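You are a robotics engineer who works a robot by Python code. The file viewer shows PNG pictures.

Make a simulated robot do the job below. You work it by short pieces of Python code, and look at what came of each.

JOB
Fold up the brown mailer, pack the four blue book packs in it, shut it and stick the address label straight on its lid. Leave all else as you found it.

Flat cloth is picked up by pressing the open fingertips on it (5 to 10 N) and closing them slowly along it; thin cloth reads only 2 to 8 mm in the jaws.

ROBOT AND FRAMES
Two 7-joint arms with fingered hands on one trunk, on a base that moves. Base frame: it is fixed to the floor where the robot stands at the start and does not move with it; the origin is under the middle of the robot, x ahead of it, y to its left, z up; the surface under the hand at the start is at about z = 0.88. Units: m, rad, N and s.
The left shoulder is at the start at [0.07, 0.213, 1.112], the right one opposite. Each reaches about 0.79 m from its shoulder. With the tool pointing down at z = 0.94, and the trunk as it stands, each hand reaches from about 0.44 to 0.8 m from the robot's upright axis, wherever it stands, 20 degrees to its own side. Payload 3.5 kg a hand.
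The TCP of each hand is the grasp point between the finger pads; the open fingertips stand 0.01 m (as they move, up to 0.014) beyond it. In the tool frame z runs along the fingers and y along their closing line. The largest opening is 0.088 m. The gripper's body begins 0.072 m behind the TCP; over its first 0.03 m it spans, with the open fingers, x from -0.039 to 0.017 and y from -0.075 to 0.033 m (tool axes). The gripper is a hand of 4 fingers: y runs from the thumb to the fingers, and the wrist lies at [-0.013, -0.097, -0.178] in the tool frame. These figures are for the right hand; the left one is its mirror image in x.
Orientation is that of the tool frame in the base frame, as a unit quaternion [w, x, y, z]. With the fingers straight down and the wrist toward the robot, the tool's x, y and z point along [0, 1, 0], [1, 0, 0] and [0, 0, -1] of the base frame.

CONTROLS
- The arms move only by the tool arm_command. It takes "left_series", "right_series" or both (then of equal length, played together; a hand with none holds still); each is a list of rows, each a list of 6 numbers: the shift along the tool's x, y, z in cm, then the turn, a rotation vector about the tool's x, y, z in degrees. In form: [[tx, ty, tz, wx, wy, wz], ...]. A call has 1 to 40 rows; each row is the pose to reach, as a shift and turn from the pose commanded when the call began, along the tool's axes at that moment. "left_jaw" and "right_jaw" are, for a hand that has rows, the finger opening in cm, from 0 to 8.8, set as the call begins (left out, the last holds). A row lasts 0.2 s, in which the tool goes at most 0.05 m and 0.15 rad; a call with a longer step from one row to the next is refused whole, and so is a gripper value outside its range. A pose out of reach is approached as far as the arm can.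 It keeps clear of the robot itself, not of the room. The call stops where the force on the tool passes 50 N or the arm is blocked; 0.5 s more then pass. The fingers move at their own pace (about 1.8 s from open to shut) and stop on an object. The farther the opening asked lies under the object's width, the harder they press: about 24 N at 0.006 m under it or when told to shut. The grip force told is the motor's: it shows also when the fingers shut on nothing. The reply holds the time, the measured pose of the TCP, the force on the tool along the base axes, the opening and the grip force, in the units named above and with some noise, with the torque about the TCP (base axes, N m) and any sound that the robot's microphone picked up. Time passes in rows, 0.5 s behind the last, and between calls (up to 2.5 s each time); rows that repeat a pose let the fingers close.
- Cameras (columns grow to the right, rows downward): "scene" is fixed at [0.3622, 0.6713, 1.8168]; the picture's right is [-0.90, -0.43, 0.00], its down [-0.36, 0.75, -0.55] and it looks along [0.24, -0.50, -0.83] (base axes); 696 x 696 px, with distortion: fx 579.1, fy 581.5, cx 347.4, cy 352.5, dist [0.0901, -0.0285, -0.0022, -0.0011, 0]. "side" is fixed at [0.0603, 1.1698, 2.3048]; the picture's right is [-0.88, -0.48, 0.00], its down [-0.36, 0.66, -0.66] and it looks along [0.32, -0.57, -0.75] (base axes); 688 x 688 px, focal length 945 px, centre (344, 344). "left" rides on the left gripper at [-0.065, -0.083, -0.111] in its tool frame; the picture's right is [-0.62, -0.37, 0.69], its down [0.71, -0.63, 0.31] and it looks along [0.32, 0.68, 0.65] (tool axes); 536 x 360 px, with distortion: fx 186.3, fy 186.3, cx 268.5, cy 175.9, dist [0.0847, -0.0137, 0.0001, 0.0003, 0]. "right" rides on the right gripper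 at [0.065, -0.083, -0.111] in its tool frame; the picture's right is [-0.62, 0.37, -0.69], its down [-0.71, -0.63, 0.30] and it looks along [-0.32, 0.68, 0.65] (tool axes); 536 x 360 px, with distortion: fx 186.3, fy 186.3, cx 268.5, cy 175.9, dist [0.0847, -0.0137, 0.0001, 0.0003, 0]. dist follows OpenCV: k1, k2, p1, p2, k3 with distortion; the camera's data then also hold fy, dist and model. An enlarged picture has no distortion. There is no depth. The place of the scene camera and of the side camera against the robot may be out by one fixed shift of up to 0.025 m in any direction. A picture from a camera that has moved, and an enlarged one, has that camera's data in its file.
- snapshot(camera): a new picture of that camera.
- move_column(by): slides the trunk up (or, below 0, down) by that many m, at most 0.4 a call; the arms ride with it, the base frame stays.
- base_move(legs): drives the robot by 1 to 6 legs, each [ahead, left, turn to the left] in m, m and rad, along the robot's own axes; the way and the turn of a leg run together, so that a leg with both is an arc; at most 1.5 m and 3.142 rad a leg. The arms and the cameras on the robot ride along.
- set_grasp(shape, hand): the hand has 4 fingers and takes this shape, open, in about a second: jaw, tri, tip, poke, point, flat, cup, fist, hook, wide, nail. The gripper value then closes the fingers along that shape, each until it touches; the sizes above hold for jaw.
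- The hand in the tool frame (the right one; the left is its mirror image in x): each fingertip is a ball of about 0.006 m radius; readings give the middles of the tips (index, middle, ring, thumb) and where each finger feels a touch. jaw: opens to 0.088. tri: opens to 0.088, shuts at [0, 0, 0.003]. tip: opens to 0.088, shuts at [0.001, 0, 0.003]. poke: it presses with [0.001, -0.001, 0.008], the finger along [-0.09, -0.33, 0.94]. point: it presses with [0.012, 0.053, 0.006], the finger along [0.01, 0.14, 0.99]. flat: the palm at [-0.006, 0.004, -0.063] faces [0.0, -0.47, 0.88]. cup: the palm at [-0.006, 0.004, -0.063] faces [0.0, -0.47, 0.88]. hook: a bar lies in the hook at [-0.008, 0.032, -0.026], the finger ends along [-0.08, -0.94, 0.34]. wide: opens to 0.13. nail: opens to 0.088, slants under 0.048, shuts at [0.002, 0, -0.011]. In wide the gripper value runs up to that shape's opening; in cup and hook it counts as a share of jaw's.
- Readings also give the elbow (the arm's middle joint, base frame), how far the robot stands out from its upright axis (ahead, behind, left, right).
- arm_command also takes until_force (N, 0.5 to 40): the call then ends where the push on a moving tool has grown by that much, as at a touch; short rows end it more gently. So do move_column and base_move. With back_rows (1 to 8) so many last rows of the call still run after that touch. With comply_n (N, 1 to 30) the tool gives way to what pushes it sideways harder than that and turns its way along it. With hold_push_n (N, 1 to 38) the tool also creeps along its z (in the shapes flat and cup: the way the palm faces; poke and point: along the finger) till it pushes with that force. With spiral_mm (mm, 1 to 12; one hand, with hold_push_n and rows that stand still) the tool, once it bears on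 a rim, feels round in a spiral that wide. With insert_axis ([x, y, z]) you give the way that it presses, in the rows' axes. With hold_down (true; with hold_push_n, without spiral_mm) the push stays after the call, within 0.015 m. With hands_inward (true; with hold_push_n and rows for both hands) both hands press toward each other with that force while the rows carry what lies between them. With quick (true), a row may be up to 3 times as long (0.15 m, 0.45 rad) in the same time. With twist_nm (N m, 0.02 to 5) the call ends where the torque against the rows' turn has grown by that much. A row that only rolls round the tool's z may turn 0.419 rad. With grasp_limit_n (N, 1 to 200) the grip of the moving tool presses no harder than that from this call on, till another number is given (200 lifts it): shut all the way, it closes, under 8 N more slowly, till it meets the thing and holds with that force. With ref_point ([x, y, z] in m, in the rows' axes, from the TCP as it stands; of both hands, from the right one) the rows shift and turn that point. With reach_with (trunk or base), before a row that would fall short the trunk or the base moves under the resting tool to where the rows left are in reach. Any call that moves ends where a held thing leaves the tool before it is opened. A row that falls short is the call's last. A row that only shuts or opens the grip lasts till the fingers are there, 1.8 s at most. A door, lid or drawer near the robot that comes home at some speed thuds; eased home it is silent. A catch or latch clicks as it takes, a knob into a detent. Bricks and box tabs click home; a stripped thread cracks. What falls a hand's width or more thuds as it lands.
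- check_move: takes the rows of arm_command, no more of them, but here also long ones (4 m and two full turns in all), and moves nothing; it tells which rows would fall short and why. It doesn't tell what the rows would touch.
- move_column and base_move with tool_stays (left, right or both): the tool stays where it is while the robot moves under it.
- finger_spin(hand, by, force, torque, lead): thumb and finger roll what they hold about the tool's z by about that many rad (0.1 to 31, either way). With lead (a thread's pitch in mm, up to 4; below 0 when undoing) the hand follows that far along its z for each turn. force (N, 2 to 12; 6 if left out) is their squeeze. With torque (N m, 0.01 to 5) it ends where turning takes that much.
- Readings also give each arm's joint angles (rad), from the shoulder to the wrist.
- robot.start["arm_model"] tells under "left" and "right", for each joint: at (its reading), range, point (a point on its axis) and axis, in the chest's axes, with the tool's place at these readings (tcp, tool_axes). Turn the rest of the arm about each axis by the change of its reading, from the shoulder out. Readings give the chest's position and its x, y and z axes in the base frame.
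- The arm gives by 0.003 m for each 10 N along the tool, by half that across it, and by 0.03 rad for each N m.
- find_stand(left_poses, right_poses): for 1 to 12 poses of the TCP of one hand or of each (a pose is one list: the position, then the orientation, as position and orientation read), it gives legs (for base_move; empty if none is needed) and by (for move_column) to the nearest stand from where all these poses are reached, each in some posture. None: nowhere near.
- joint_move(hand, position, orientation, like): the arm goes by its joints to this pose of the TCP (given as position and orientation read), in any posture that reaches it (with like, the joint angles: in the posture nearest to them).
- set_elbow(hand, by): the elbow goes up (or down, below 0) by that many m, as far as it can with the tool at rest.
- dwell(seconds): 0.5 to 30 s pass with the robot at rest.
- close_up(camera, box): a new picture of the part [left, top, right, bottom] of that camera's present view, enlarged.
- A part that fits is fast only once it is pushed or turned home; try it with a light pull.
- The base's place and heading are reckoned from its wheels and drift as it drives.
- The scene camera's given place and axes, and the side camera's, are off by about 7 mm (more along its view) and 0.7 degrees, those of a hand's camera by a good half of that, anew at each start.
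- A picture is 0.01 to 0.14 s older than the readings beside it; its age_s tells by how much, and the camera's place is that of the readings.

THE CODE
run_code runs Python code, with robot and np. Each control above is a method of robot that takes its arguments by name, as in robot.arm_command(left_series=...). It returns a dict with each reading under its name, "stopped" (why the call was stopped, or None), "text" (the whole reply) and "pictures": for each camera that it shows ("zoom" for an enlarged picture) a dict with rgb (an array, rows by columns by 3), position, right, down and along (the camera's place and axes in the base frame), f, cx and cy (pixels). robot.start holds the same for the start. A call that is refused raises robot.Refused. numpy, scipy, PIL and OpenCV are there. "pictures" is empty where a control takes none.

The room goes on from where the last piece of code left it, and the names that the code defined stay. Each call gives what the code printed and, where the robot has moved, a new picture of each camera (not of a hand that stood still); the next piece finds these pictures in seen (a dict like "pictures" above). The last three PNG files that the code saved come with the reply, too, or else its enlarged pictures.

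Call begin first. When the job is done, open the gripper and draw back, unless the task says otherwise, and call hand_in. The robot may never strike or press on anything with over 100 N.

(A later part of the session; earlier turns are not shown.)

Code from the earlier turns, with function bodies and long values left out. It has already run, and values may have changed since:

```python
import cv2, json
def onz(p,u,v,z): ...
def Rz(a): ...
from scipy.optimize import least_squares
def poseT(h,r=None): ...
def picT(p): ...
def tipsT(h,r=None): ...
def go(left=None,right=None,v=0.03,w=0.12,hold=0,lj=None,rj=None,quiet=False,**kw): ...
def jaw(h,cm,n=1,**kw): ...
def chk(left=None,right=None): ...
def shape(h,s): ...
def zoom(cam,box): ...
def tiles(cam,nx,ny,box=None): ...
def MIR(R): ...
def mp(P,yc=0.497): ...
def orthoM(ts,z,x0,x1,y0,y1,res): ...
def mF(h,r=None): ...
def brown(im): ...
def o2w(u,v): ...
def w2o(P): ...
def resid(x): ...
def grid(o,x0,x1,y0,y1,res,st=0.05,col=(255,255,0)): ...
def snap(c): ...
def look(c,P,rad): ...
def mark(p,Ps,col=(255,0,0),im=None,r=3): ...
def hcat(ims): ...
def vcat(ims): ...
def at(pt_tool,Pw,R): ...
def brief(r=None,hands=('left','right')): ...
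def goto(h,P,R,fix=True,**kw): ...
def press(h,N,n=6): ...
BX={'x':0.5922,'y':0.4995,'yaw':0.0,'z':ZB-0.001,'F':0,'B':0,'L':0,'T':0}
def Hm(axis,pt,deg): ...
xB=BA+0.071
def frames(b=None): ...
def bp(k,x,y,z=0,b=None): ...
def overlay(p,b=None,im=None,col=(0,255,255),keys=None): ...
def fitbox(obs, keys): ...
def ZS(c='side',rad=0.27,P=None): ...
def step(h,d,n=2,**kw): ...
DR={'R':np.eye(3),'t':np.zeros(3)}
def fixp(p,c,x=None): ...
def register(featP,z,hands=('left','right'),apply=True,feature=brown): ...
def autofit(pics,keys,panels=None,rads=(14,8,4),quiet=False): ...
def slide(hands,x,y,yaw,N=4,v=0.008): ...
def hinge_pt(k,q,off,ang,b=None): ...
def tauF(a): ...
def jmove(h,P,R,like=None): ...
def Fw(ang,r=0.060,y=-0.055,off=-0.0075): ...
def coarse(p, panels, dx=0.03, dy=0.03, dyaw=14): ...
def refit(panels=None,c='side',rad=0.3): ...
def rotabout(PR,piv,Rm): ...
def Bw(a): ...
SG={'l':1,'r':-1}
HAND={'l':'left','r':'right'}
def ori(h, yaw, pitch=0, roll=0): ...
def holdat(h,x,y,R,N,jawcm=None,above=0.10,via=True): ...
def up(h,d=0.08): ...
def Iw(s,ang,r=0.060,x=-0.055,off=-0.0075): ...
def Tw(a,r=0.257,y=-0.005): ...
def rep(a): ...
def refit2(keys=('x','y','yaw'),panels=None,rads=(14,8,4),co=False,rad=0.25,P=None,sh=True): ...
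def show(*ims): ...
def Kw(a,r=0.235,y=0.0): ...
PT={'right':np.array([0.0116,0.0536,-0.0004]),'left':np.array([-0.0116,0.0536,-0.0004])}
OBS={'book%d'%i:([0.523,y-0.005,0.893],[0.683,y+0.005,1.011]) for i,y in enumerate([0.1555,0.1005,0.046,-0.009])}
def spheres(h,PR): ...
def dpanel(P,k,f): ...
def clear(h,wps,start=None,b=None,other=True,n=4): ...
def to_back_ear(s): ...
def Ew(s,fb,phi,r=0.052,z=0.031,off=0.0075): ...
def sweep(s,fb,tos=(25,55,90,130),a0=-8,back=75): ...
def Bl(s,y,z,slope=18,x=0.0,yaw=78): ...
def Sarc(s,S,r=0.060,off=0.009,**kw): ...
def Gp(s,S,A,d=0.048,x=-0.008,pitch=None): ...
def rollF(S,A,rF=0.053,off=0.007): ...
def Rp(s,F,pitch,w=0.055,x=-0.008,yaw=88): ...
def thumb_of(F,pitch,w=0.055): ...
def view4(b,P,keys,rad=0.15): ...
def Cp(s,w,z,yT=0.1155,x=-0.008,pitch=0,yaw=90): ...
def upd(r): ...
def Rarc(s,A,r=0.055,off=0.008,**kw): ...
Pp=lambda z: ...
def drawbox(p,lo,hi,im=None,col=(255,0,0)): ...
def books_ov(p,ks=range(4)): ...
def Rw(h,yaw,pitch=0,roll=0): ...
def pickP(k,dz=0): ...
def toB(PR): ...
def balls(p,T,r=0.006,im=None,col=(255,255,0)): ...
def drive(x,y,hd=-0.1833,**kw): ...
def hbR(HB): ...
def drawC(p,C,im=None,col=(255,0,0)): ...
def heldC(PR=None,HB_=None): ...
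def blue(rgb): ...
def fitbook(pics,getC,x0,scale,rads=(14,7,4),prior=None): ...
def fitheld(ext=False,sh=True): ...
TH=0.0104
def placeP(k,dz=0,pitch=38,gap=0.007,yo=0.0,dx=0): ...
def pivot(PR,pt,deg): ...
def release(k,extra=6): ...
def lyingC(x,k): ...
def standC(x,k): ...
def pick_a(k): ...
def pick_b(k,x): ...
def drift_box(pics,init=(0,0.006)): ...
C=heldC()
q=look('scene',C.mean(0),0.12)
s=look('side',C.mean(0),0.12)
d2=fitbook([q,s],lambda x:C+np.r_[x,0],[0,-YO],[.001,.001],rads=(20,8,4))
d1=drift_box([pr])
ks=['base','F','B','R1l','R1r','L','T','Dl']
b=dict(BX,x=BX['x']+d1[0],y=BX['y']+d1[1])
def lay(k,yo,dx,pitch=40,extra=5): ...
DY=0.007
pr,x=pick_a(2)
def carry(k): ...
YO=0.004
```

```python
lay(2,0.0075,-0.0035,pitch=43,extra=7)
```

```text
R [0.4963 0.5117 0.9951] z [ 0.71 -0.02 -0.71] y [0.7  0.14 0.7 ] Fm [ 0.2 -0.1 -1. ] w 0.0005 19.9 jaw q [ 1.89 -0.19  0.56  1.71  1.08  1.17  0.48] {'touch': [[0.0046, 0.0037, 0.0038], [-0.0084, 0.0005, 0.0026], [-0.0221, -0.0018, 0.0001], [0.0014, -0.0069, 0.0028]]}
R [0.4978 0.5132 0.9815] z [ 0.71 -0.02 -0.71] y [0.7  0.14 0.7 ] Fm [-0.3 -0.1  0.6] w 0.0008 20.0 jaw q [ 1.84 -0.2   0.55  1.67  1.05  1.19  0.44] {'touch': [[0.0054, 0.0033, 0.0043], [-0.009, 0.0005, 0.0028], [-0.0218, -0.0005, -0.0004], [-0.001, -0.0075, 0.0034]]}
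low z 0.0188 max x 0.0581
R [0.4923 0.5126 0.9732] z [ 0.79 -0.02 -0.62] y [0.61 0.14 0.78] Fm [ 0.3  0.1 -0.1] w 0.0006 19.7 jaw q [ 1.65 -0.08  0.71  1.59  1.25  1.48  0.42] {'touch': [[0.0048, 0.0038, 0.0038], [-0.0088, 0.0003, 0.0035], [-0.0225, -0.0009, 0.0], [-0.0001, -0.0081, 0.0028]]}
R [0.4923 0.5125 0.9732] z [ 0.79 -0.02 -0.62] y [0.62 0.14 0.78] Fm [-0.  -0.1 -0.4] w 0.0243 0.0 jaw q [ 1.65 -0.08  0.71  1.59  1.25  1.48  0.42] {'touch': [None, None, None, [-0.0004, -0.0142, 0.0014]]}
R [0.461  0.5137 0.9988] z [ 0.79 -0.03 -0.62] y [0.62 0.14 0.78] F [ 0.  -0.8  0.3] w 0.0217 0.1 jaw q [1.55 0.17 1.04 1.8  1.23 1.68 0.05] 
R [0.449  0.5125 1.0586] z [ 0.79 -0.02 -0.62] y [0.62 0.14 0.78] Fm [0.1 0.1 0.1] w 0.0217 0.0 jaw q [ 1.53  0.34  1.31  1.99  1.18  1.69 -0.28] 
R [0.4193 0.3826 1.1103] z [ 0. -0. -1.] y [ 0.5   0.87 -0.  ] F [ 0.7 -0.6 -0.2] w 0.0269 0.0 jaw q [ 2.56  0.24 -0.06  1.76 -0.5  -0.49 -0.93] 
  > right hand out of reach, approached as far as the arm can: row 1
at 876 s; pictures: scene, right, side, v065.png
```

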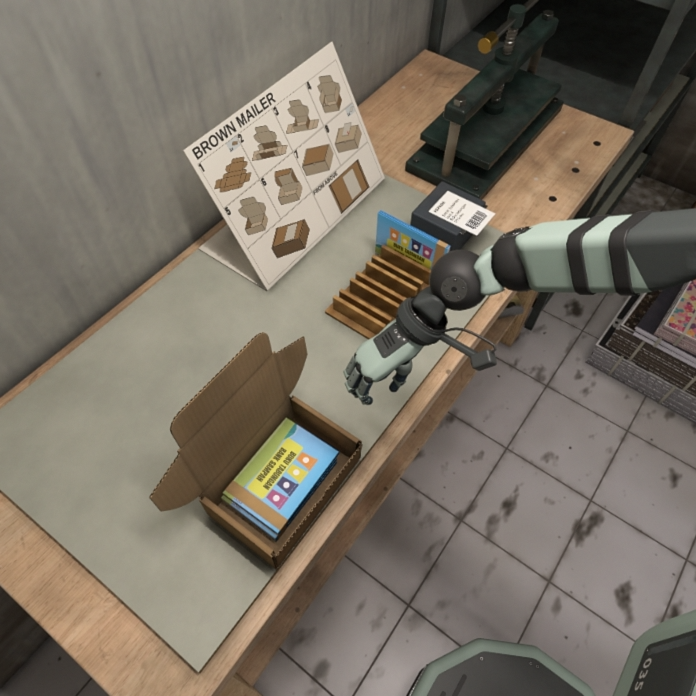

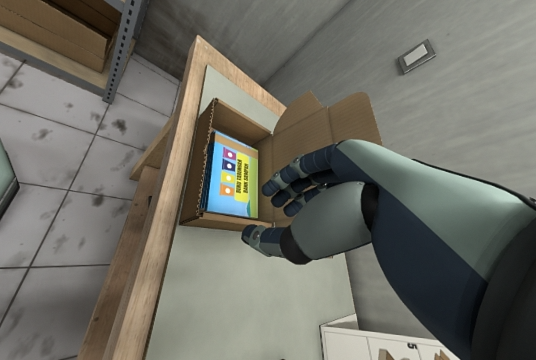

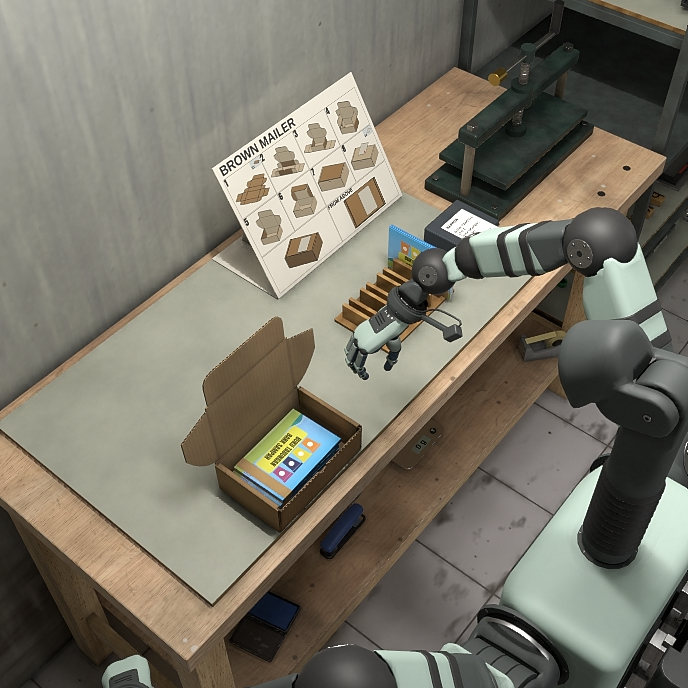

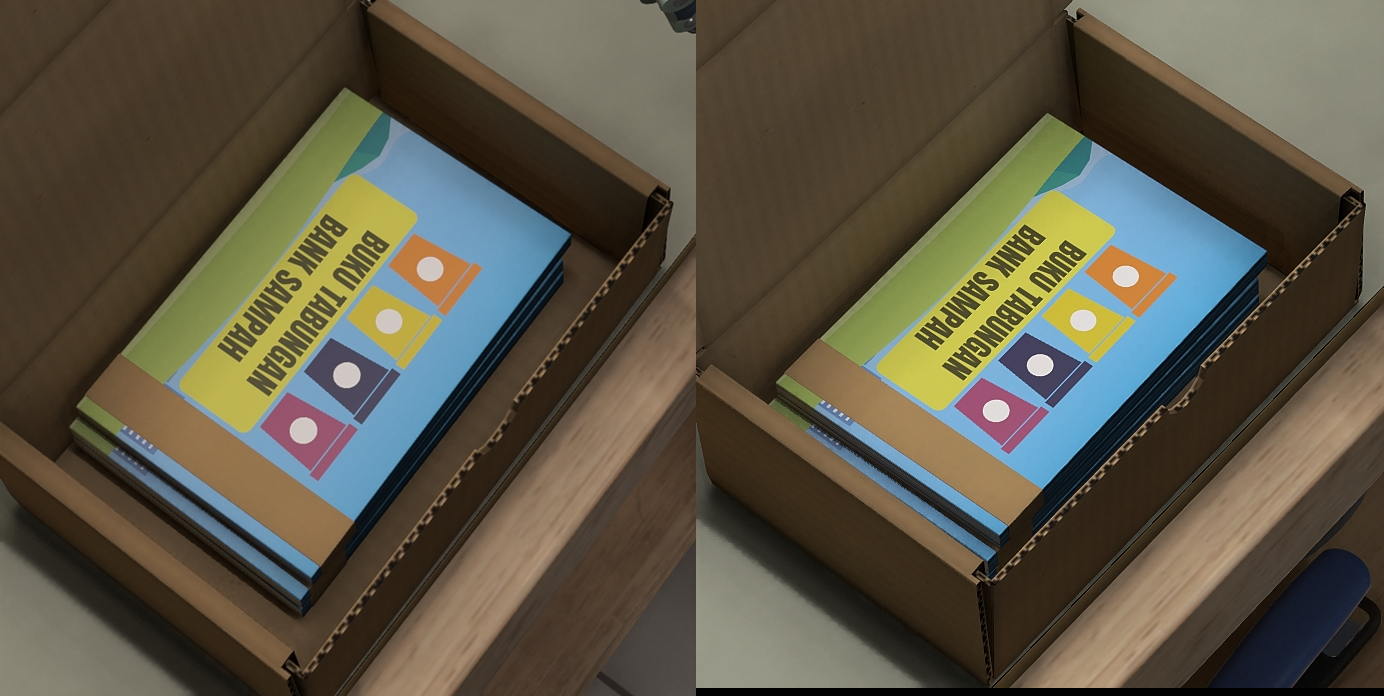

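```python
DY=0.013
pr,x=pick_a(3)
show(cv2.resize(drawC(pr,standC([x[0],x[1],0],3)),None,fx=1.5,fy=1.5))
assert abs(x[1]-DY)<0.007 and abs(x[0])<0.008
pick_b(3,x+[0,-0.001])
def carry(k):
    P,R=poseT('right')
    r=go(right=[(np.array([0.59,max(P[1]+0.03,0.16),1.08]),Rw('right',90)),(np.array([0.50,0.25,1.11]),Rw('right',50)),(np.array([0.49,0.24,1.11]),Rw('right',5))],v=0.025,w=0.1)
    drive(-0.11,0.545)
    fitheld(sh=False)
    r=go(right=[placeP(k,0.125-TH*k,pitch=20,dx=-0.06,yo=YO),placeP(k,0.10-TH*k,dx=-0.02,yo=YO)],v=0.02,w=0.08,hold=2)
    pr,q,s=fitheld(sh=False); C=heldC()
    d=-fitbook([q,s],lambda x:C+np.r_[x,0],[0.003,-YO],[.001,.001],rads=(20,8,4)); print(d)
    ks=['base','F','B','R1l','R1r','L','T','Dl']; b=dict(BX,x=BX['x']+d[0],y=BX['y']+d[1])
    show(cv2.resize(drawC(pr,C,overlay(pr,b,keys=ks)),None,fx=1.5,fy=1.5),drawC(q,C-np.r_[d,0],overlay(q,keys=ks)),drawC(s,C-np.r_[d,0],overlay(s,keys=ks)))
    return d
YO=0.012
d=carry(3)
```

```text
base [0.019  0.2666 0.    ] -0.159 None
R [0.5975 0.0055 1.0315] z [-0.    0.01 -1.  ] y [-0.    1.    0.01] F [0.2 0.2 0.3] w 0.0269 0.1 jaw q [ 1.96  0.5   0.13  0.92 -0.77 -1.15 -1.25] 
fit [0.0026 0.0204] n [59] mad 0.17
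Traceback (most recent call last):
  File "code129", line 4, in <module>
    assert abs(x[1]-DY)<0.007 and abs(x[0])<0.008
           ^^^^^^^^^^^^^^^^^^^^^^^^^^^^^^^^^^^^^^
AssertionError
at 883 s; pictures: scene, right, left, side, v066.png
```

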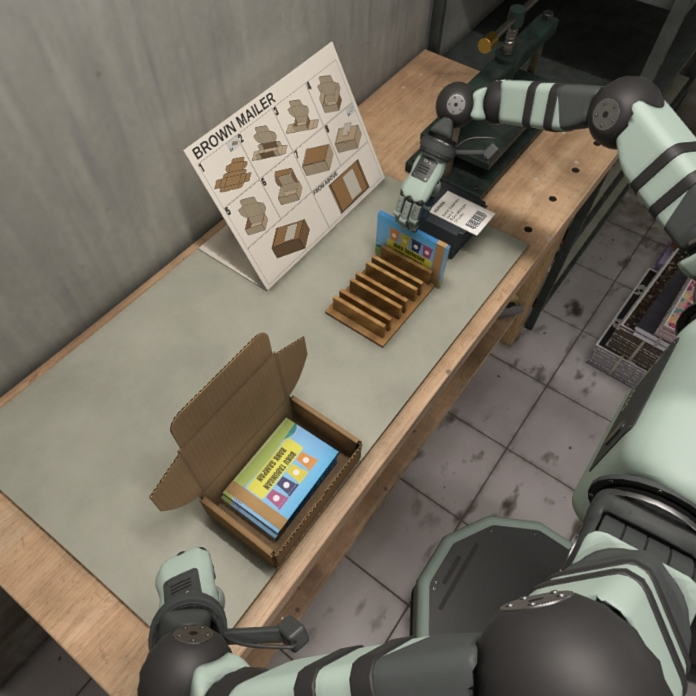

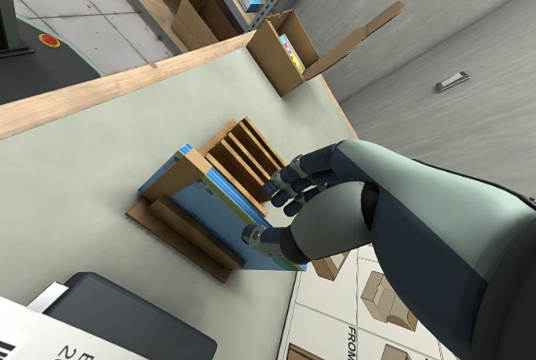

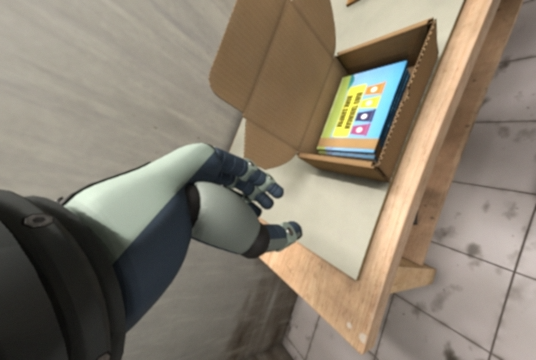

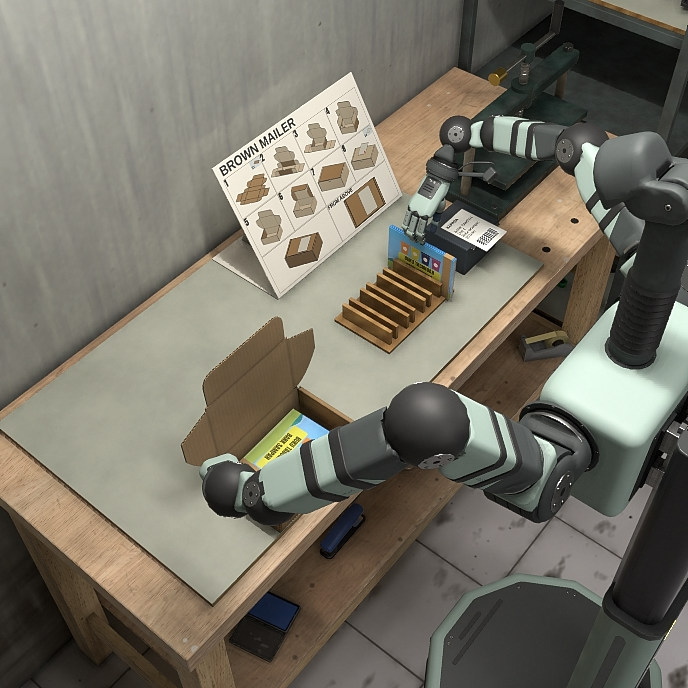

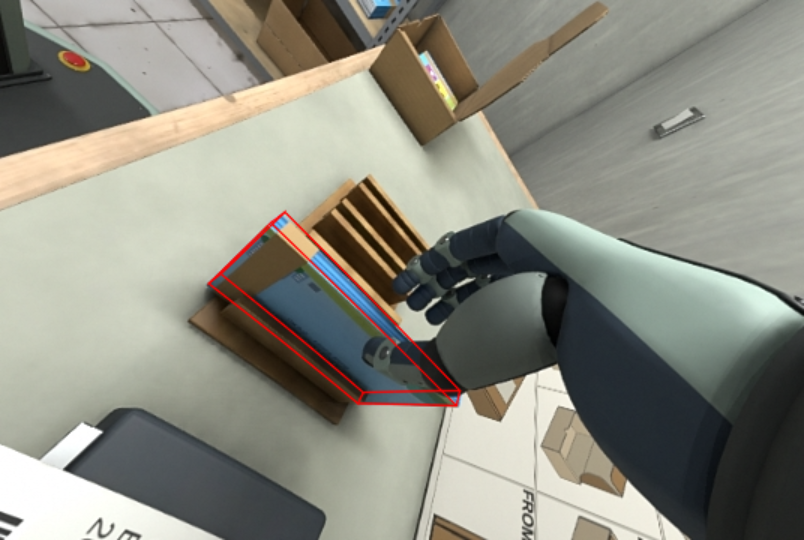

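```python
pick_b(3,x+[0,-0.001])
def carry(k):
    P,R=poseT('right')
    r=go(right=[(np.array([0.59,max(P[1]+0.03,0.16),1.08]),Rw('right',90)),(np.array([0.50,0.25,1.11]),Rw('right',50)),(np.array([0.49,0.24,1.11]),Rw('right',5))],v=0.025,w=0.1)
    drive(-0.11,0.545)
    fitheld(sh=False)
    r=go(right=[placeP(k,0.125-TH*k,pitch=20,dx=-0.06,yo=YO),placeP(k,0.10-TH*k,dx=-0.025,yo=YO)],v=0.02,w=0.08,hold=2)
    pr,q,s=fitheld(sh=False); C=heldC()
    d=-fitbook([q,s],lambda x:C+np.r_[x,0],[0.003,-YO],[.001,.001],rads=(24,10,4)); print(d)
    ks=['base','F','B','R1l','R1r','L','T','Dl']; b=dict(BX,x=BX['x']+d[0],y=BX['y']+d[1])
    show(cv2.resize(drawC(pr,C,overlay(pr,b,keys=ks)),None,fx=1.5,fy=1.5),drawC(q,C-np.r_[d,0],overlay(q,keys=ks)),drawC(s,C-np.r_[d,0],overlay(s,keys=ks)))
    return d
YO=0.016
d=carry(3)
```

```text
R [0.5999 0.0105 0.9867] z [ 0. -0. -1.] y [ 0.01  1.   -0.  ] Fm [-0.4 -0.  -0.1] w 0.0269 0.0 jaw q [ 1.86  0.48  0.13  0.89 -0.76 -1.06 -1.28] 
R [0.5999 0.0107 0.9868] z [ 0.   -0.01 -1.  ] y [ 0.    1.   -0.01] Fm [-0.1  0.   0.1] w 0.0037 5.2 jaw q [ 1.87  0.48  0.13  0.89 -0.76 -1.06 -1.28] {'touch': [[0.0051, 0.0033, 0.0048], [-0.0093, 0.003, 0.0035], None, [0.0003, -0.0075, 0.0036]]}
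R [0.6    0.0105 0.9866] z [ 0.   -0.01 -1.  ] y [ 0.01  1.   -0.01] Fm [-0.  -0.2 -0.1] w 0.0025 19.8 jaw q [ 1.86  0.48  0.13  0.89 -0.76 -1.06 -1.28] {'touch': [[0.009, 0.0025, 0.0035], [-0.009, 0.003, 0.0033], [-0.0234, 0.0042, 0.0003], [0.0019, -0.0067, 0.0033]]}
R [0.6013 0.0111 0.999 ] z [ 0.   -0.01 -1.  ] y [ 0.01  1.   -0.01] Fm [-0.1 -0.2 -0.9] w 0.0021 20.2 jaw q [ 1.89  0.48  0.13  0.9  -0.76 -1.08 -1.27] {'touch': [[0.0077, 0.0034, 0.0034], [-0.0084, 0.0028, 0.0032], [-0.0237, 0.0028, -0.0007], [0.0012, -0.0066, 0.0027]]}
R [0.5985 0.0121 1.0447] z [ 0.   -0.01 -1.  ] y [ 0.01  1.   -0.01] Fm [ 0.3  0.3 -0.6] w 0.002 20.0 jaw q [ 2.01  0.49  0.11  0.95 -0.77 -1.13 -1.22] {'touch': [[0.0042, 0.0028, 0.0034], [-0.007, 0.0014, 0.0032], [-0.0223, 0.0008, -0.0005], [0.0019, -0.007, 0.0034]]}
R [0.4898 0.239  1.1119] z [-0.  0. -1.] y [ 1.    0.09 -0.  ] F [-0.4  0.6  0. ] w 0.0014 19.6 jaw q [ 2.78 -0.13  0.52  2.09  0.33 -0.06  0.32] {'touch': [[0.0049, 0.0043, 0.0029], [-0.0112, 0.0012, 0.003], [-0.0216, 0.0012, -0.0001], [-0.0014, -0.0074, 0.0033]]}
base [-0.1139  0.543   0.    ] -0.148 None
fit [-0.0078 -0.0017  0.0319 -2.6292 -0.3436  3.5403] n [85] mad 0.13
R [0.4828 0.5239 1.0693] z [ 0.58  0.02 -0.82] y [0.81 0.07 0.58] Fm [ 0.3 -0.1 -0.4] w 0.0027 20.3 jaw q [ 2.26 -0.2   0.56  1.88  0.82  0.8   0.45] {'touch': [[0.0033, 0.003, 0.0029], [-0.0095, 0.001, 0.0026], [-0.0223, -0.0017, -0.0015], [-0.0018, -0.0072, 0.0032]]}
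fit [-0.0079 -0.0041  0.033  -0.0617 -1.4286  9.3314] n [84] mad 0.17
fit [ 0.0041 -0.0127] n [27, 12] mad 0.34
[-0.0041  0.0127]
at 903 s; pictures: scene, right, left, side, v067.png
```

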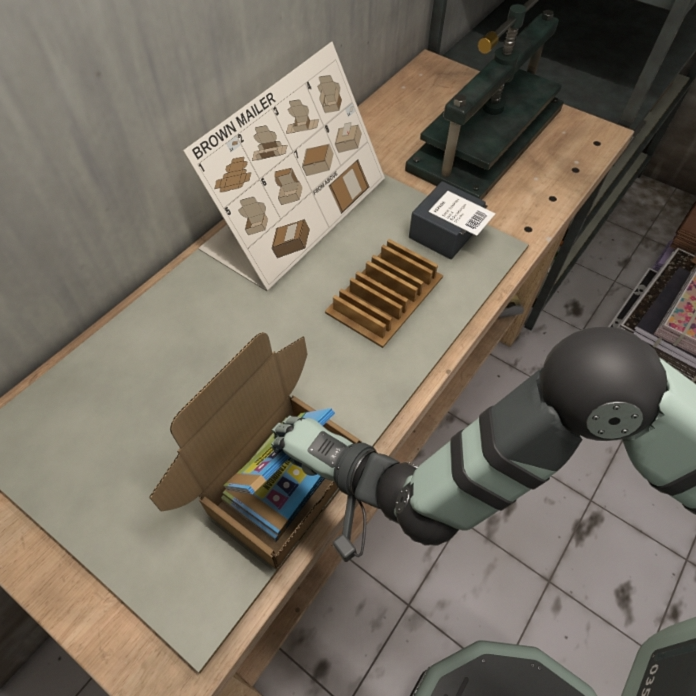

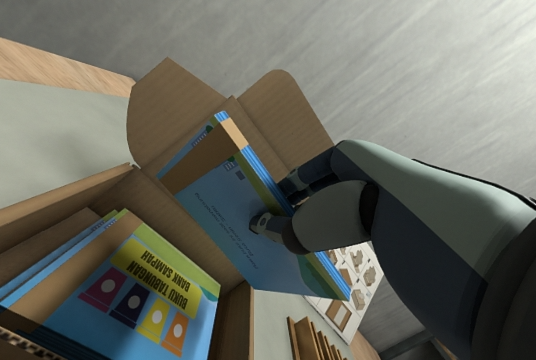

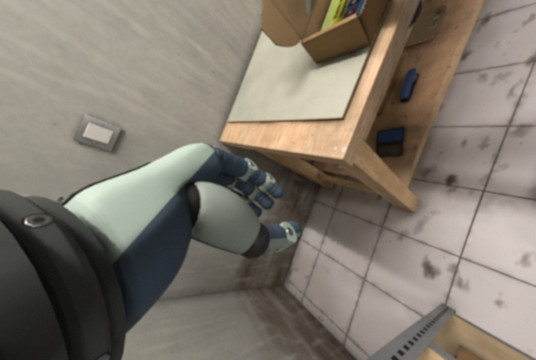

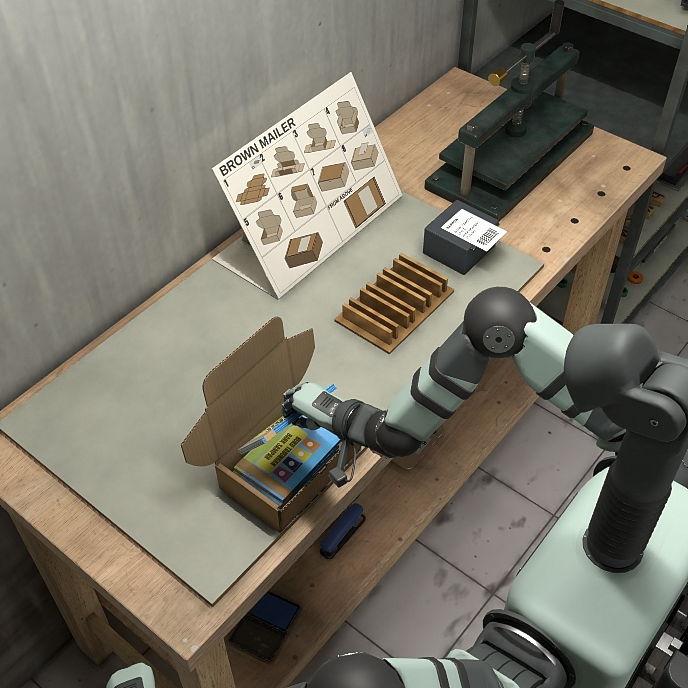

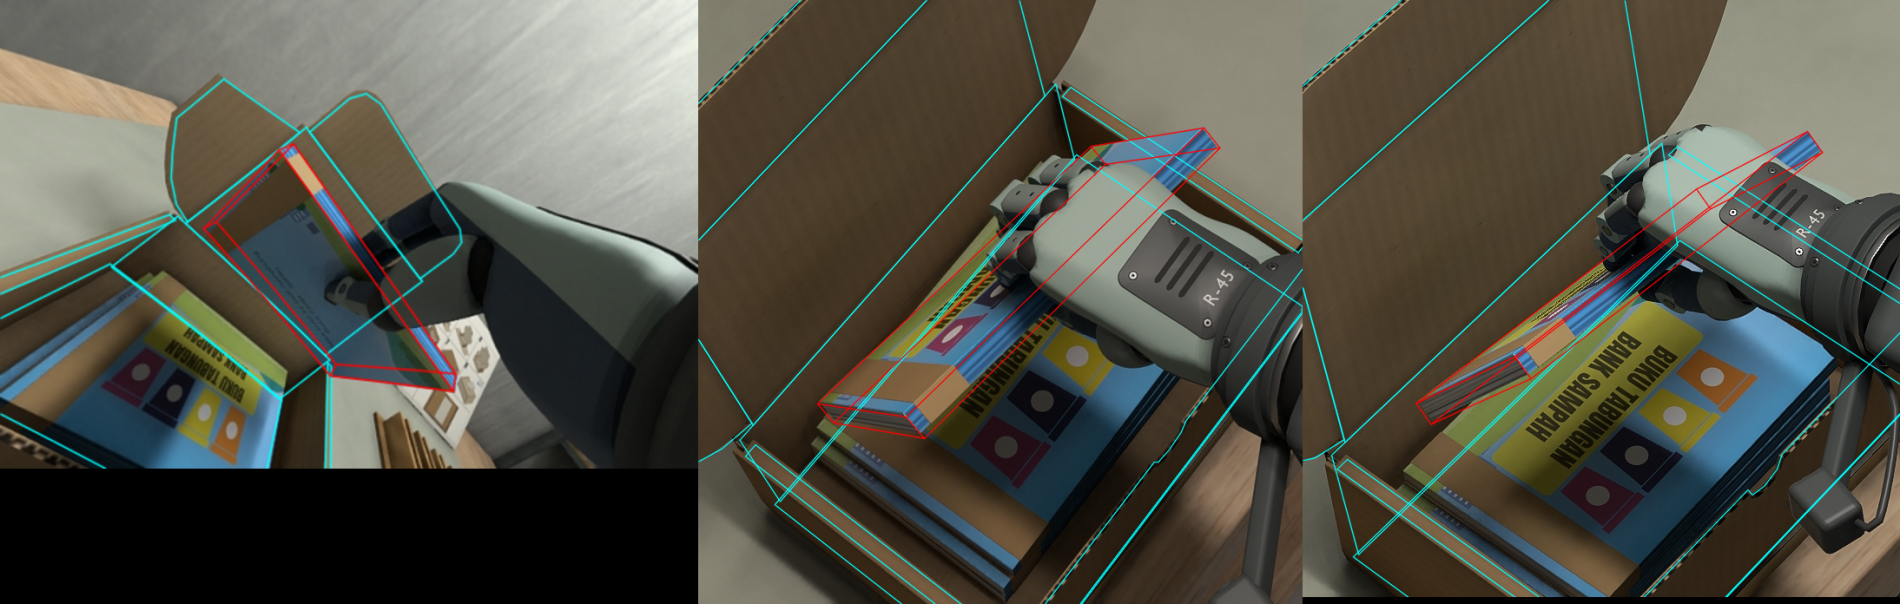

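```python
lay(3,0.015,-0.004,pitch=45,extra=7)
```

```text
R [0.4959 0.5245 1.009 ] z [ 0.71  0.03 -0.7 ] y [0.69 0.17 0.7 ] Fm [ 0.   0.  -0.5] w 0.0014 19.5 jaw q [ 1.96 -0.19  0.5   1.74  0.85  1.17  0.35] {'touch': [[0.0026, 0.0034, 0.0034], [-0.0085, 0.0025, 0.0029], [-0.023, -0.0002, -0.0013], [-0.0022, -0.0071, 0.0032]]}
R [0.4944 0.5239 0.9886] z [ 0.7   0.04 -0.71] y [0.7  0.17 0.7 ] Fm [-0.8 -0.3  0.8] w 0.0014 20.2 jaw q [ 1.9  -0.19  0.48  1.71  0.84  1.2   0.35] {'touch': [[0.0018, 0.0029, 0.0028], [-0.0091, 0.0014, 0.0032], [-0.0229, 0.0008, -0.0015], [-0.0019, -0.0068, 0.0032]]}
low z 0.0257 max x 0.0571
R [0.4868 0.5225 0.9807] z [ 0.79  0.04 -0.62] y [0.6  0.17 0.78] Fm [-0.2  0.5  0.2] w 0.0013 19.8 jaw q [ 1.74 -0.11  0.59  1.65  1.02  1.44  0.34] {'touch': [[0.0029, 0.0031, 0.0027], [-0.008, 0.0024, 0.0034], [-0.023, 0.0006, -0.0011], [-0.0022, -0.0067, 0.0032]]}
R [0.487  0.5242 0.98  ] z [ 0.79  0.04 -0.62] y [0.6  0.17 0.78] Fm [ 0.   0.  -0.2] w 0.0201 0.0 jaw q [ 1.74 -0.11  0.59  1.66  1.02  1.44  0.34] {'touch': [None, None, None, [-0.0005, -0.0125, 0.002]]}
R [0.4559 0.5217 1.0056] z [ 0.79  0.04 -0.62] y [0.6  0.17 0.78] F [ 0.6 -0.8 -0.4] w 0.0235 0.1 jaw q [1.67 0.11 0.89 1.82 1.19 1.61 0.18] 
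R [0.4472 0.5229 1.0661] z [ 0.79  0.04 -0.62] y [0.6  0.17 0.78] Fm [-0.3  0.  -0.2] w 0.0235 0.0 jaw q [ 1.7   0.3   1.14  2.    1.16  1.59 -0.12] 
R [0.4179 0.3801 1.109 ] z [-0.  0. -1.] y [ 0.5   0.87 -0.  ] F [-0.8  0.1 -0.5] w 0.0287 0.0 jaw q [ 2.56  0.27 -0.06  1.74 -0.48 -0.51 -0.93] 
  > right hand out of reach, approached as far as the arm can: row 1
at 919 s; pictures: scene, right, side, v068.png
```

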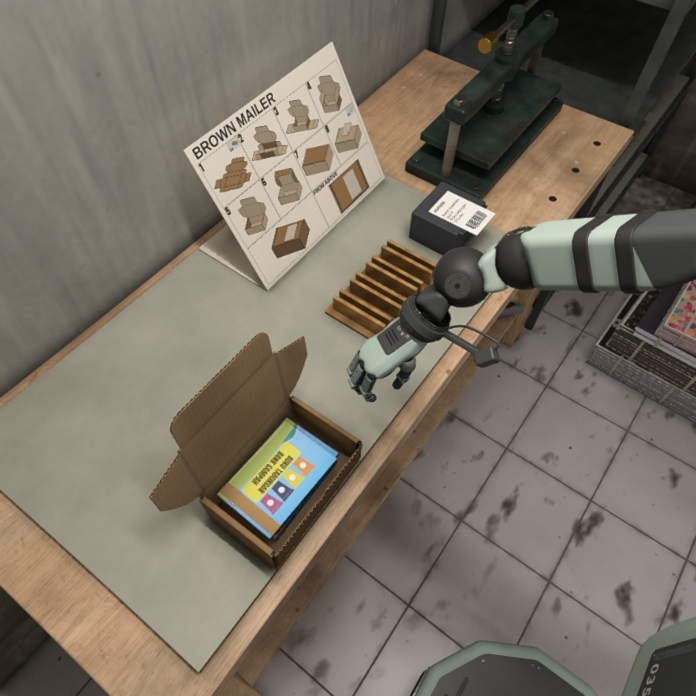

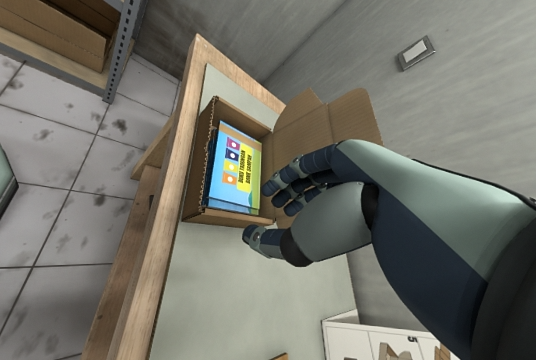

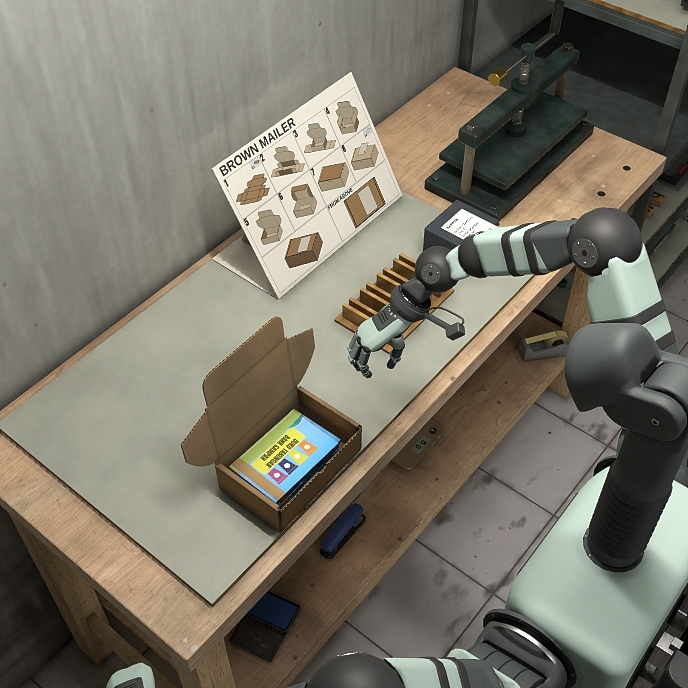

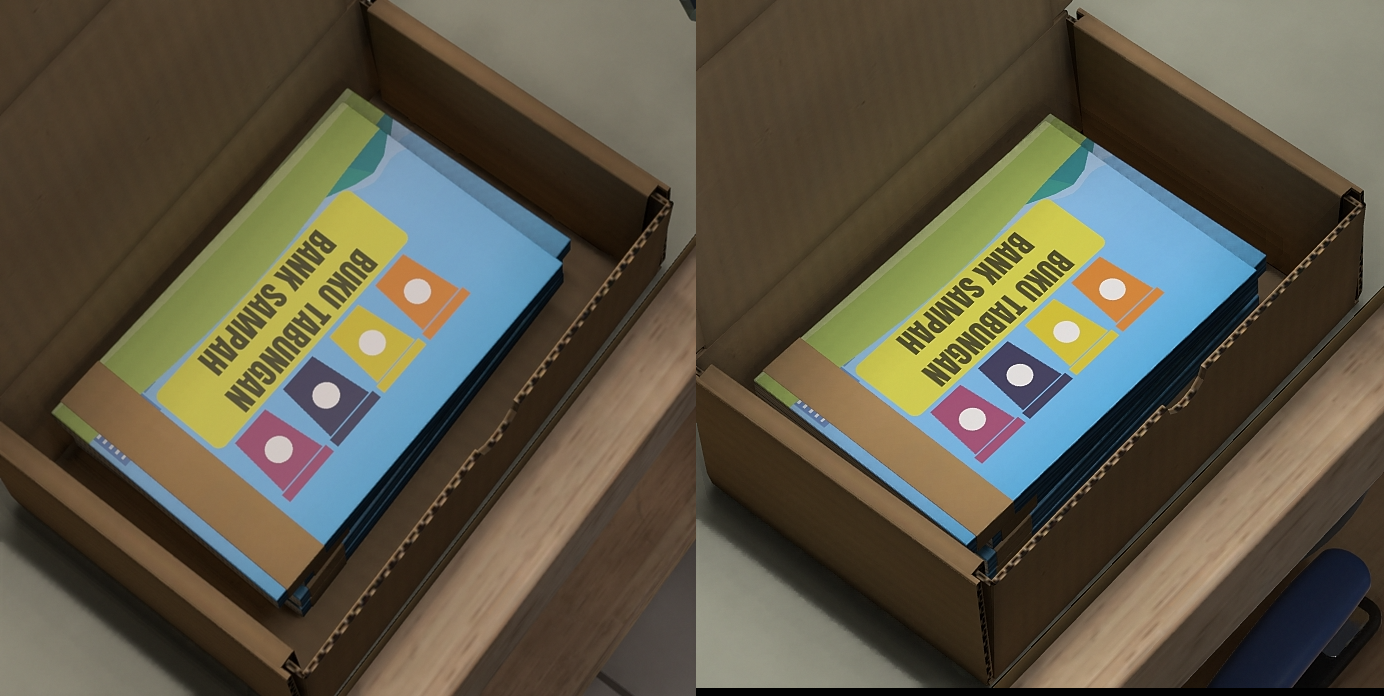

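```python
q=look('scene',bp('base',0,0,0.03),0.13); s=look('side',bp('base',0,0,0.03),0.13)
x4=fitbook([q,s],lambda x:lyingC(x,3),[0.013,0.008,-2],[.001,.001,1],rads=(10,6,4)); print((lyingC(x4,3)-bp('base',0,0))[1::2].round(4))
drive(0.0,0.51)
r=go(left=[(np.array([0.47,0.72,1.10]),Rw('left',60))],right=[(np.array([0.47,0.31,1.10]),Rw('right',60))],lj=2.8,hold=2)
b0=dict(BX); PN=['L','T','Dl','Dr','R1l','R1r','F']
b1=dict(BX,x=BX['x']-0.004,y=BX['y']+0.014,yaw=BX['yaw']+1)
pl=look('left',bp('base',0.03,0,0.08),0.17); pr=look('right',bp('base',0.03,0,0.08),0.17)
show(overlay(pl,b1,keys=PN+['Sl','Sr']),overlay(pr,b1,keys=PN+['Sl','Sr']))
TL,TR=tipsT('left'),tipsT('right')
ql=look('scene',TL.mean(0),0.045); qr=look('scene',TR.mean(0),0.045)
dd=np.array([-0.004,0.014,0])
show(balls(ql,TL-dd),balls(qr,TR-dd))
```

```text
fit [ 0.011   0.0048 -2.3241] n [25, 28] mad 1.47
[[ 0.0643 -0.0765  0.0322]
 [ 0.0643 -0.0765  0.0426]
 [ 0.0686  0.0834  0.0322]
 [ 0.0686  0.0834  0.0426]]
base [-0.0041  0.5092  0.    ] -0.147 None
L [0.468  0.7194 1.0975] z [ 0.  0. -1.] y [ 0.5  -0.87 -0.  ] Fm [ 0.1 -0.3 -0.3] w 0.0268 0.0 jaw q [ 2.61  0.15 -0.27  1.91 -0.72 -0.43 -1.  ] 
R [0.471  0.3092 1.1012] z [ 0. -0. -1.] y [0.5  0.87 0.  ] Fm [ 0.  -0.  -0.2] w 0.0287 0.1 jaw q [ 2.7   0.31 -0.21  1.98 -0.5  -0.45 -1.09]
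at 924 s; pictures: scene, right, left, side, v069.png, v070.png
```

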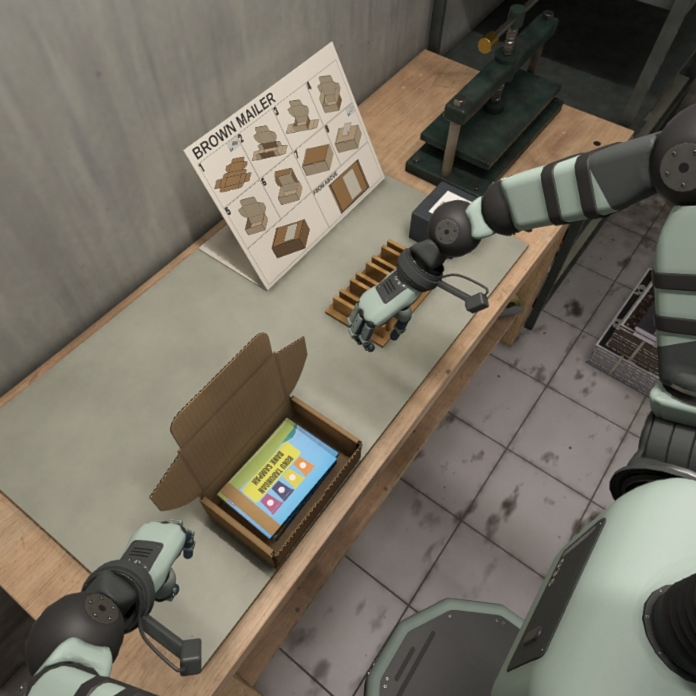

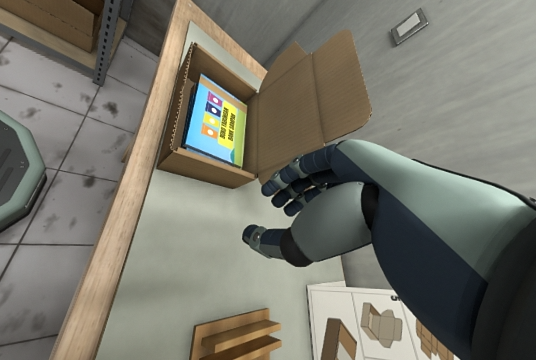

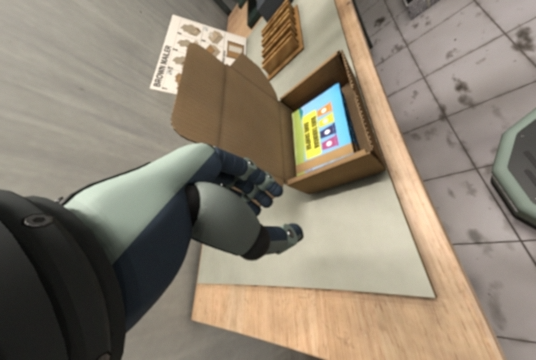

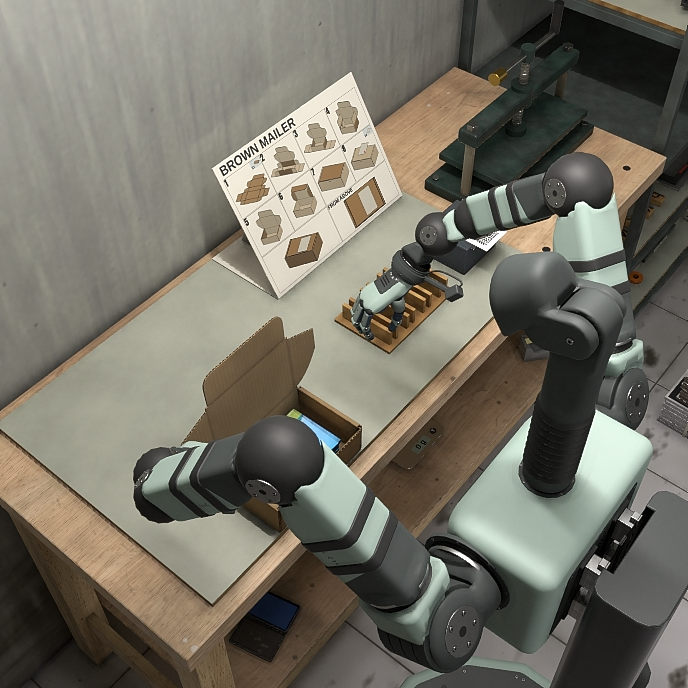

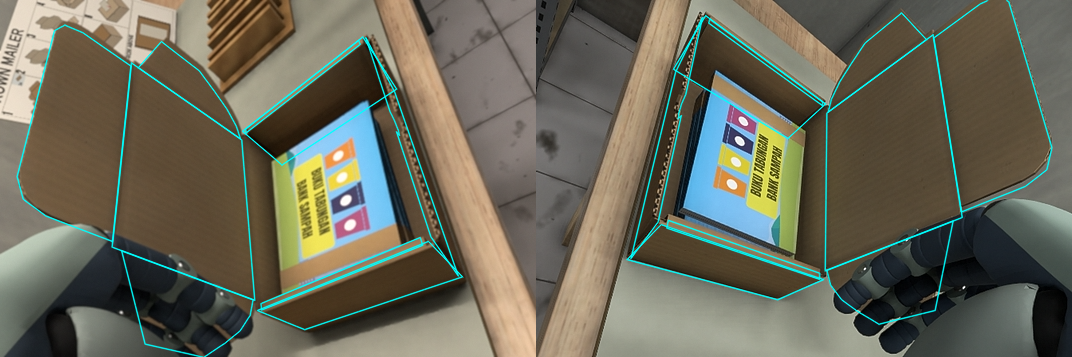

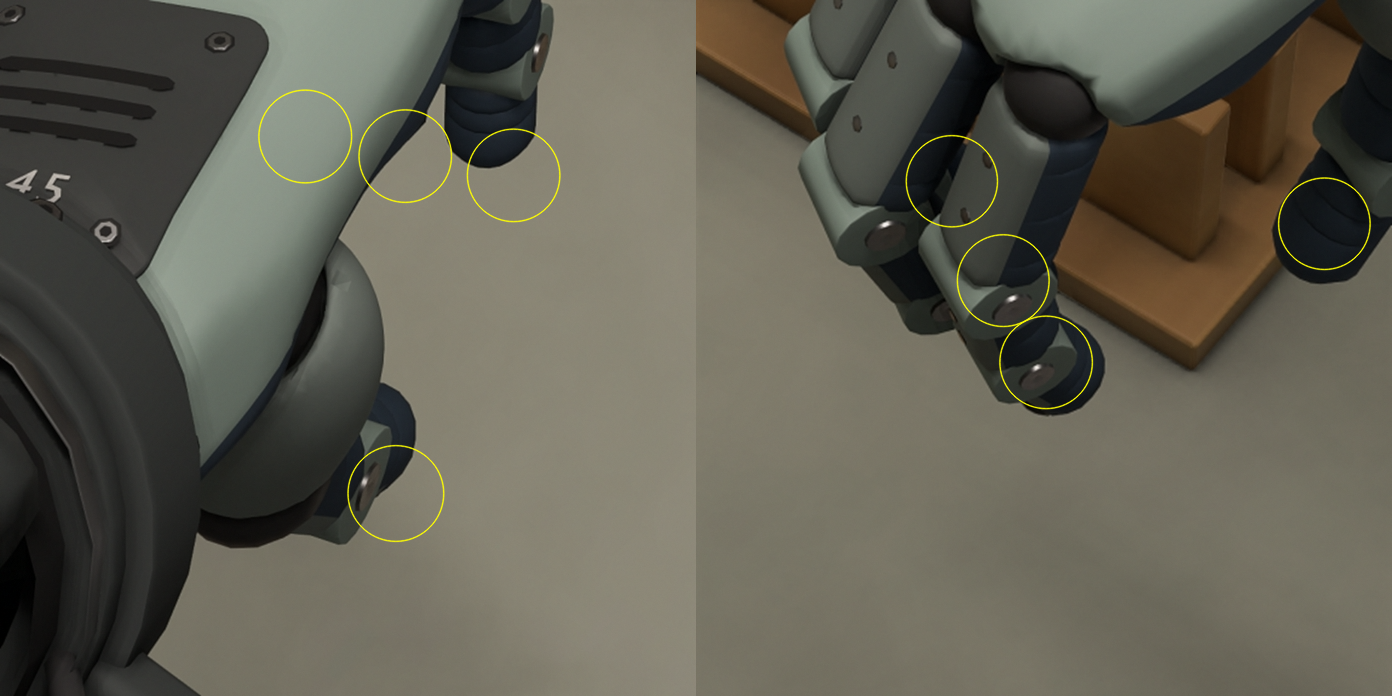

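```python
obs=[(ql,TL[0],(489,122)),(ql,TL[3],(370,429)),(qr,TR[0],(1058-696,368)),(qr,TR[3],(1320-696,236))]
A=np.array([onz(p,*uv,T[2]) for p,T,uv in obs])[:,:2]; Bq=np.array([T[:2] for p,T,uv in obs])
def rigid(A,Bq):
    c=A.mean(0); f=lambda x:((A-c)@Rz(x[2])[:2,:2].T+c+x[:2]-Bq).ravel()*1000
    s=least_squares(f,[0,0,0],x_scale=[.001,.001,.1]); print('shift',s.x.round(4),'res',s.fun.round(1))
    R=Rz(s.x[2]); c3=np.r_[c,0]; return R,c3+np.r_[s.x[:2],0]-R@c3,s.x[2]
def applyD(R,t,a):
    DR['t']=R@DR['t']+t; DR['R']=R@DR['R']
    P=R@np.array([BX['x'],BX['y'],0])+t; BX.update(x=float(P[0]),y=float(P[1]),yaw=float(BX['yaw']+a))
    for k,(lo,hi) in list(OBS.items()):
        c=(np.array(lo)+np.array(hi))/2
        if k in('board','table'): c=np.array([0.43,0.5,0])
        dv=(R@c+t-c)*[1,1,0]; OBS[k]=(list(np.array(lo)+dv),list(np.array(hi)+dv))
for k in range(4): OBS.pop('book%d'%k,None)
applyD(*rigid(A,Bq)); print(BX['x'],BX['y'],BX['yaw'])
show(cv2.resize(overlay(pl,keys=PN+['Sl','Sr']),None,fx=1.7,fy=1.7),cv2.resize(overlay(pr,keys=PN+['Sl','Sr']),None,fx=1.7,fy=1.7))
```

```text
shift [-0.0072  0.0151  1.2534] res [ 0.  -1.6  0.1 -2.5 -1.   1.1  0.9  3. ]
0.4957882226254322 0.5169567999048303 2.0534391232897904
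at 924 s; pictures: v071.png
```

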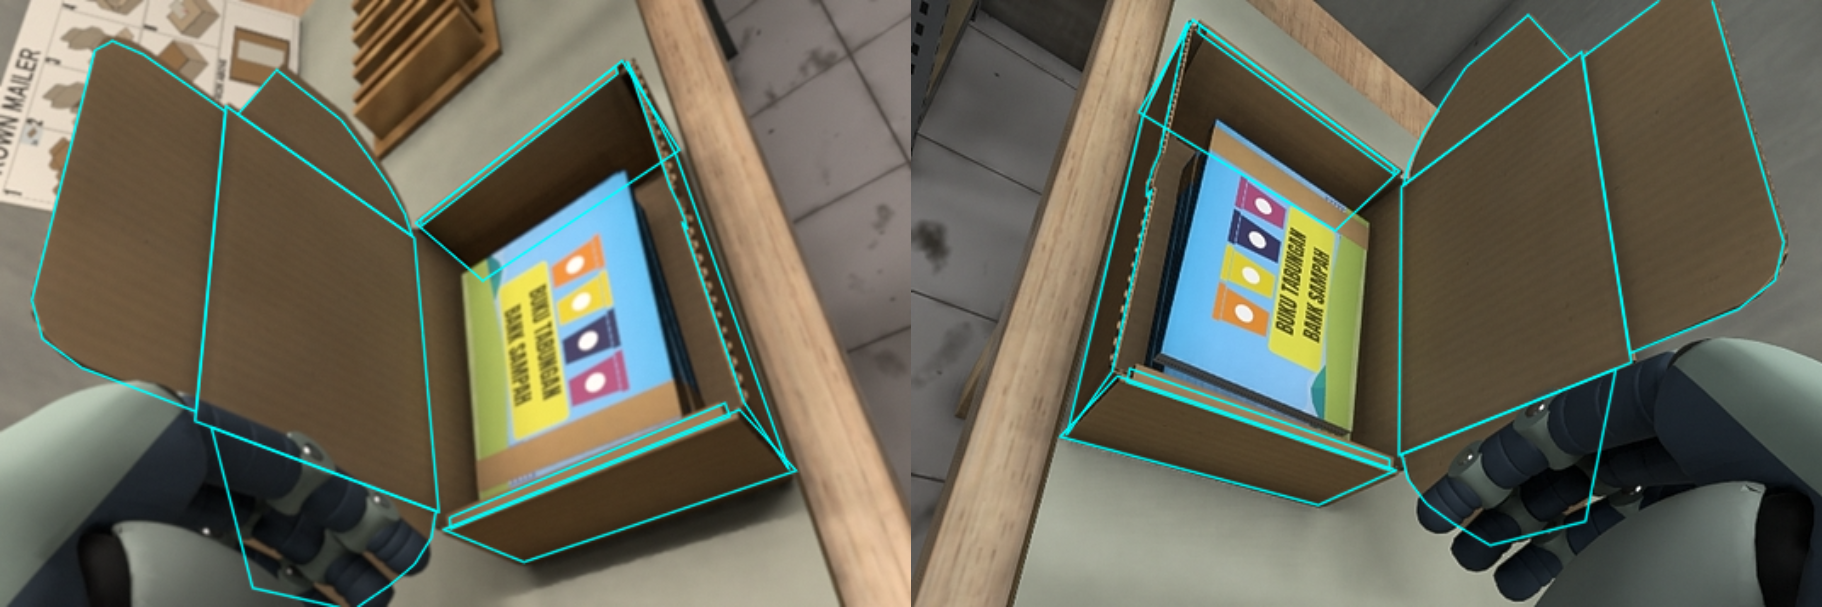

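```python
ZS4=0.894+0.0426
def holdbooks(h,x,y,R,N,jawcm=0.5):
    P=bp('base',x,y); kw={('lj' if h=='left' else 'rj'):jawcm}
    Pa=bp('base',x-0.03,y); go(**{h:[([Pa[0],Pa[1],ZS4+0.10],R)]},quiet=True,**kw)
    r=go(**{h:[([P[0],P[1],ZS4+0.022],R)]},v=0.01,until_force=3,hold=2)
    assert not r['stopped']
    go(**{h:[([P[0],P[1],ZS4],R)]},v=0.002,until_force=3,quiet=True)
    return press(h,N,n=8)
def Dw(s,D,d=0.047,hh=0.072,off=0.0075,L=None):
    h=HAND[s]; b=dict(BX); b['D'+s]=D
    if L is not None: b['L']=L
    P=bp('D'+s,xB+hh,SG[s]*(0.097+d),-off,b)
    return at(PT[h],P,ori(h,np.interp(D,[0,30,90,135],[80,82,78,62]),np.interp(D,[0,50,130],[4,10,16])))
print(PT,xB)
Wd=[Dw('r',D) for D in (-14,0,30,60,90,110,128)]
pre=[(Wd[0][0]+[-0.06,-0.09,0.07],Wd[0][1]),(Wd[0][0]+[0,-0.06,0.05],Wd[0][1])]
r=chk(right=pre+Wd)
Rl=ori('left',5,0); clear('left',[(bp('base',-0.0,0.015,0.15),Rl),(bp('base',0.03,0.015,0.053),Rl)],other=False)
r=chk(left=[(bp('base',-0.0,0.015,0.15),Rl),(bp('base',0.03,0.015,0.053),Rl)])
```

```text
{'right': array([ 0.0116,  0.0536, -0.0004]), 'left': array([-0.0116,  0.0536, -0.0004])} 0.13974999999999999
every row is in reach
right fingertips at the last pose, as now bent (base frame): [[0.596, 0.311, 1.027], [0.608, 0.303, 1.027], [0.619, 0.295, 1.03], [0.578, 0.275, 1.017]]
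clear [(('palm', 'P_L'), 14, 0.97), (('palm', 'P_T'), 37, 0.81), (('palm2', 'P_L'), 41, 0.97), (('palm', 'P_B'), 49, 0.97)]
every row is in reach
left fingertips at the last pose, as now bent (base frame): [[0.633, 0.42, 0.946], [0.636, 0.435, 0.947], [0.639, 0.447, 0.95], [0.595, 0.434, 0.947]]
at 924 s; pictures: scene, side
```

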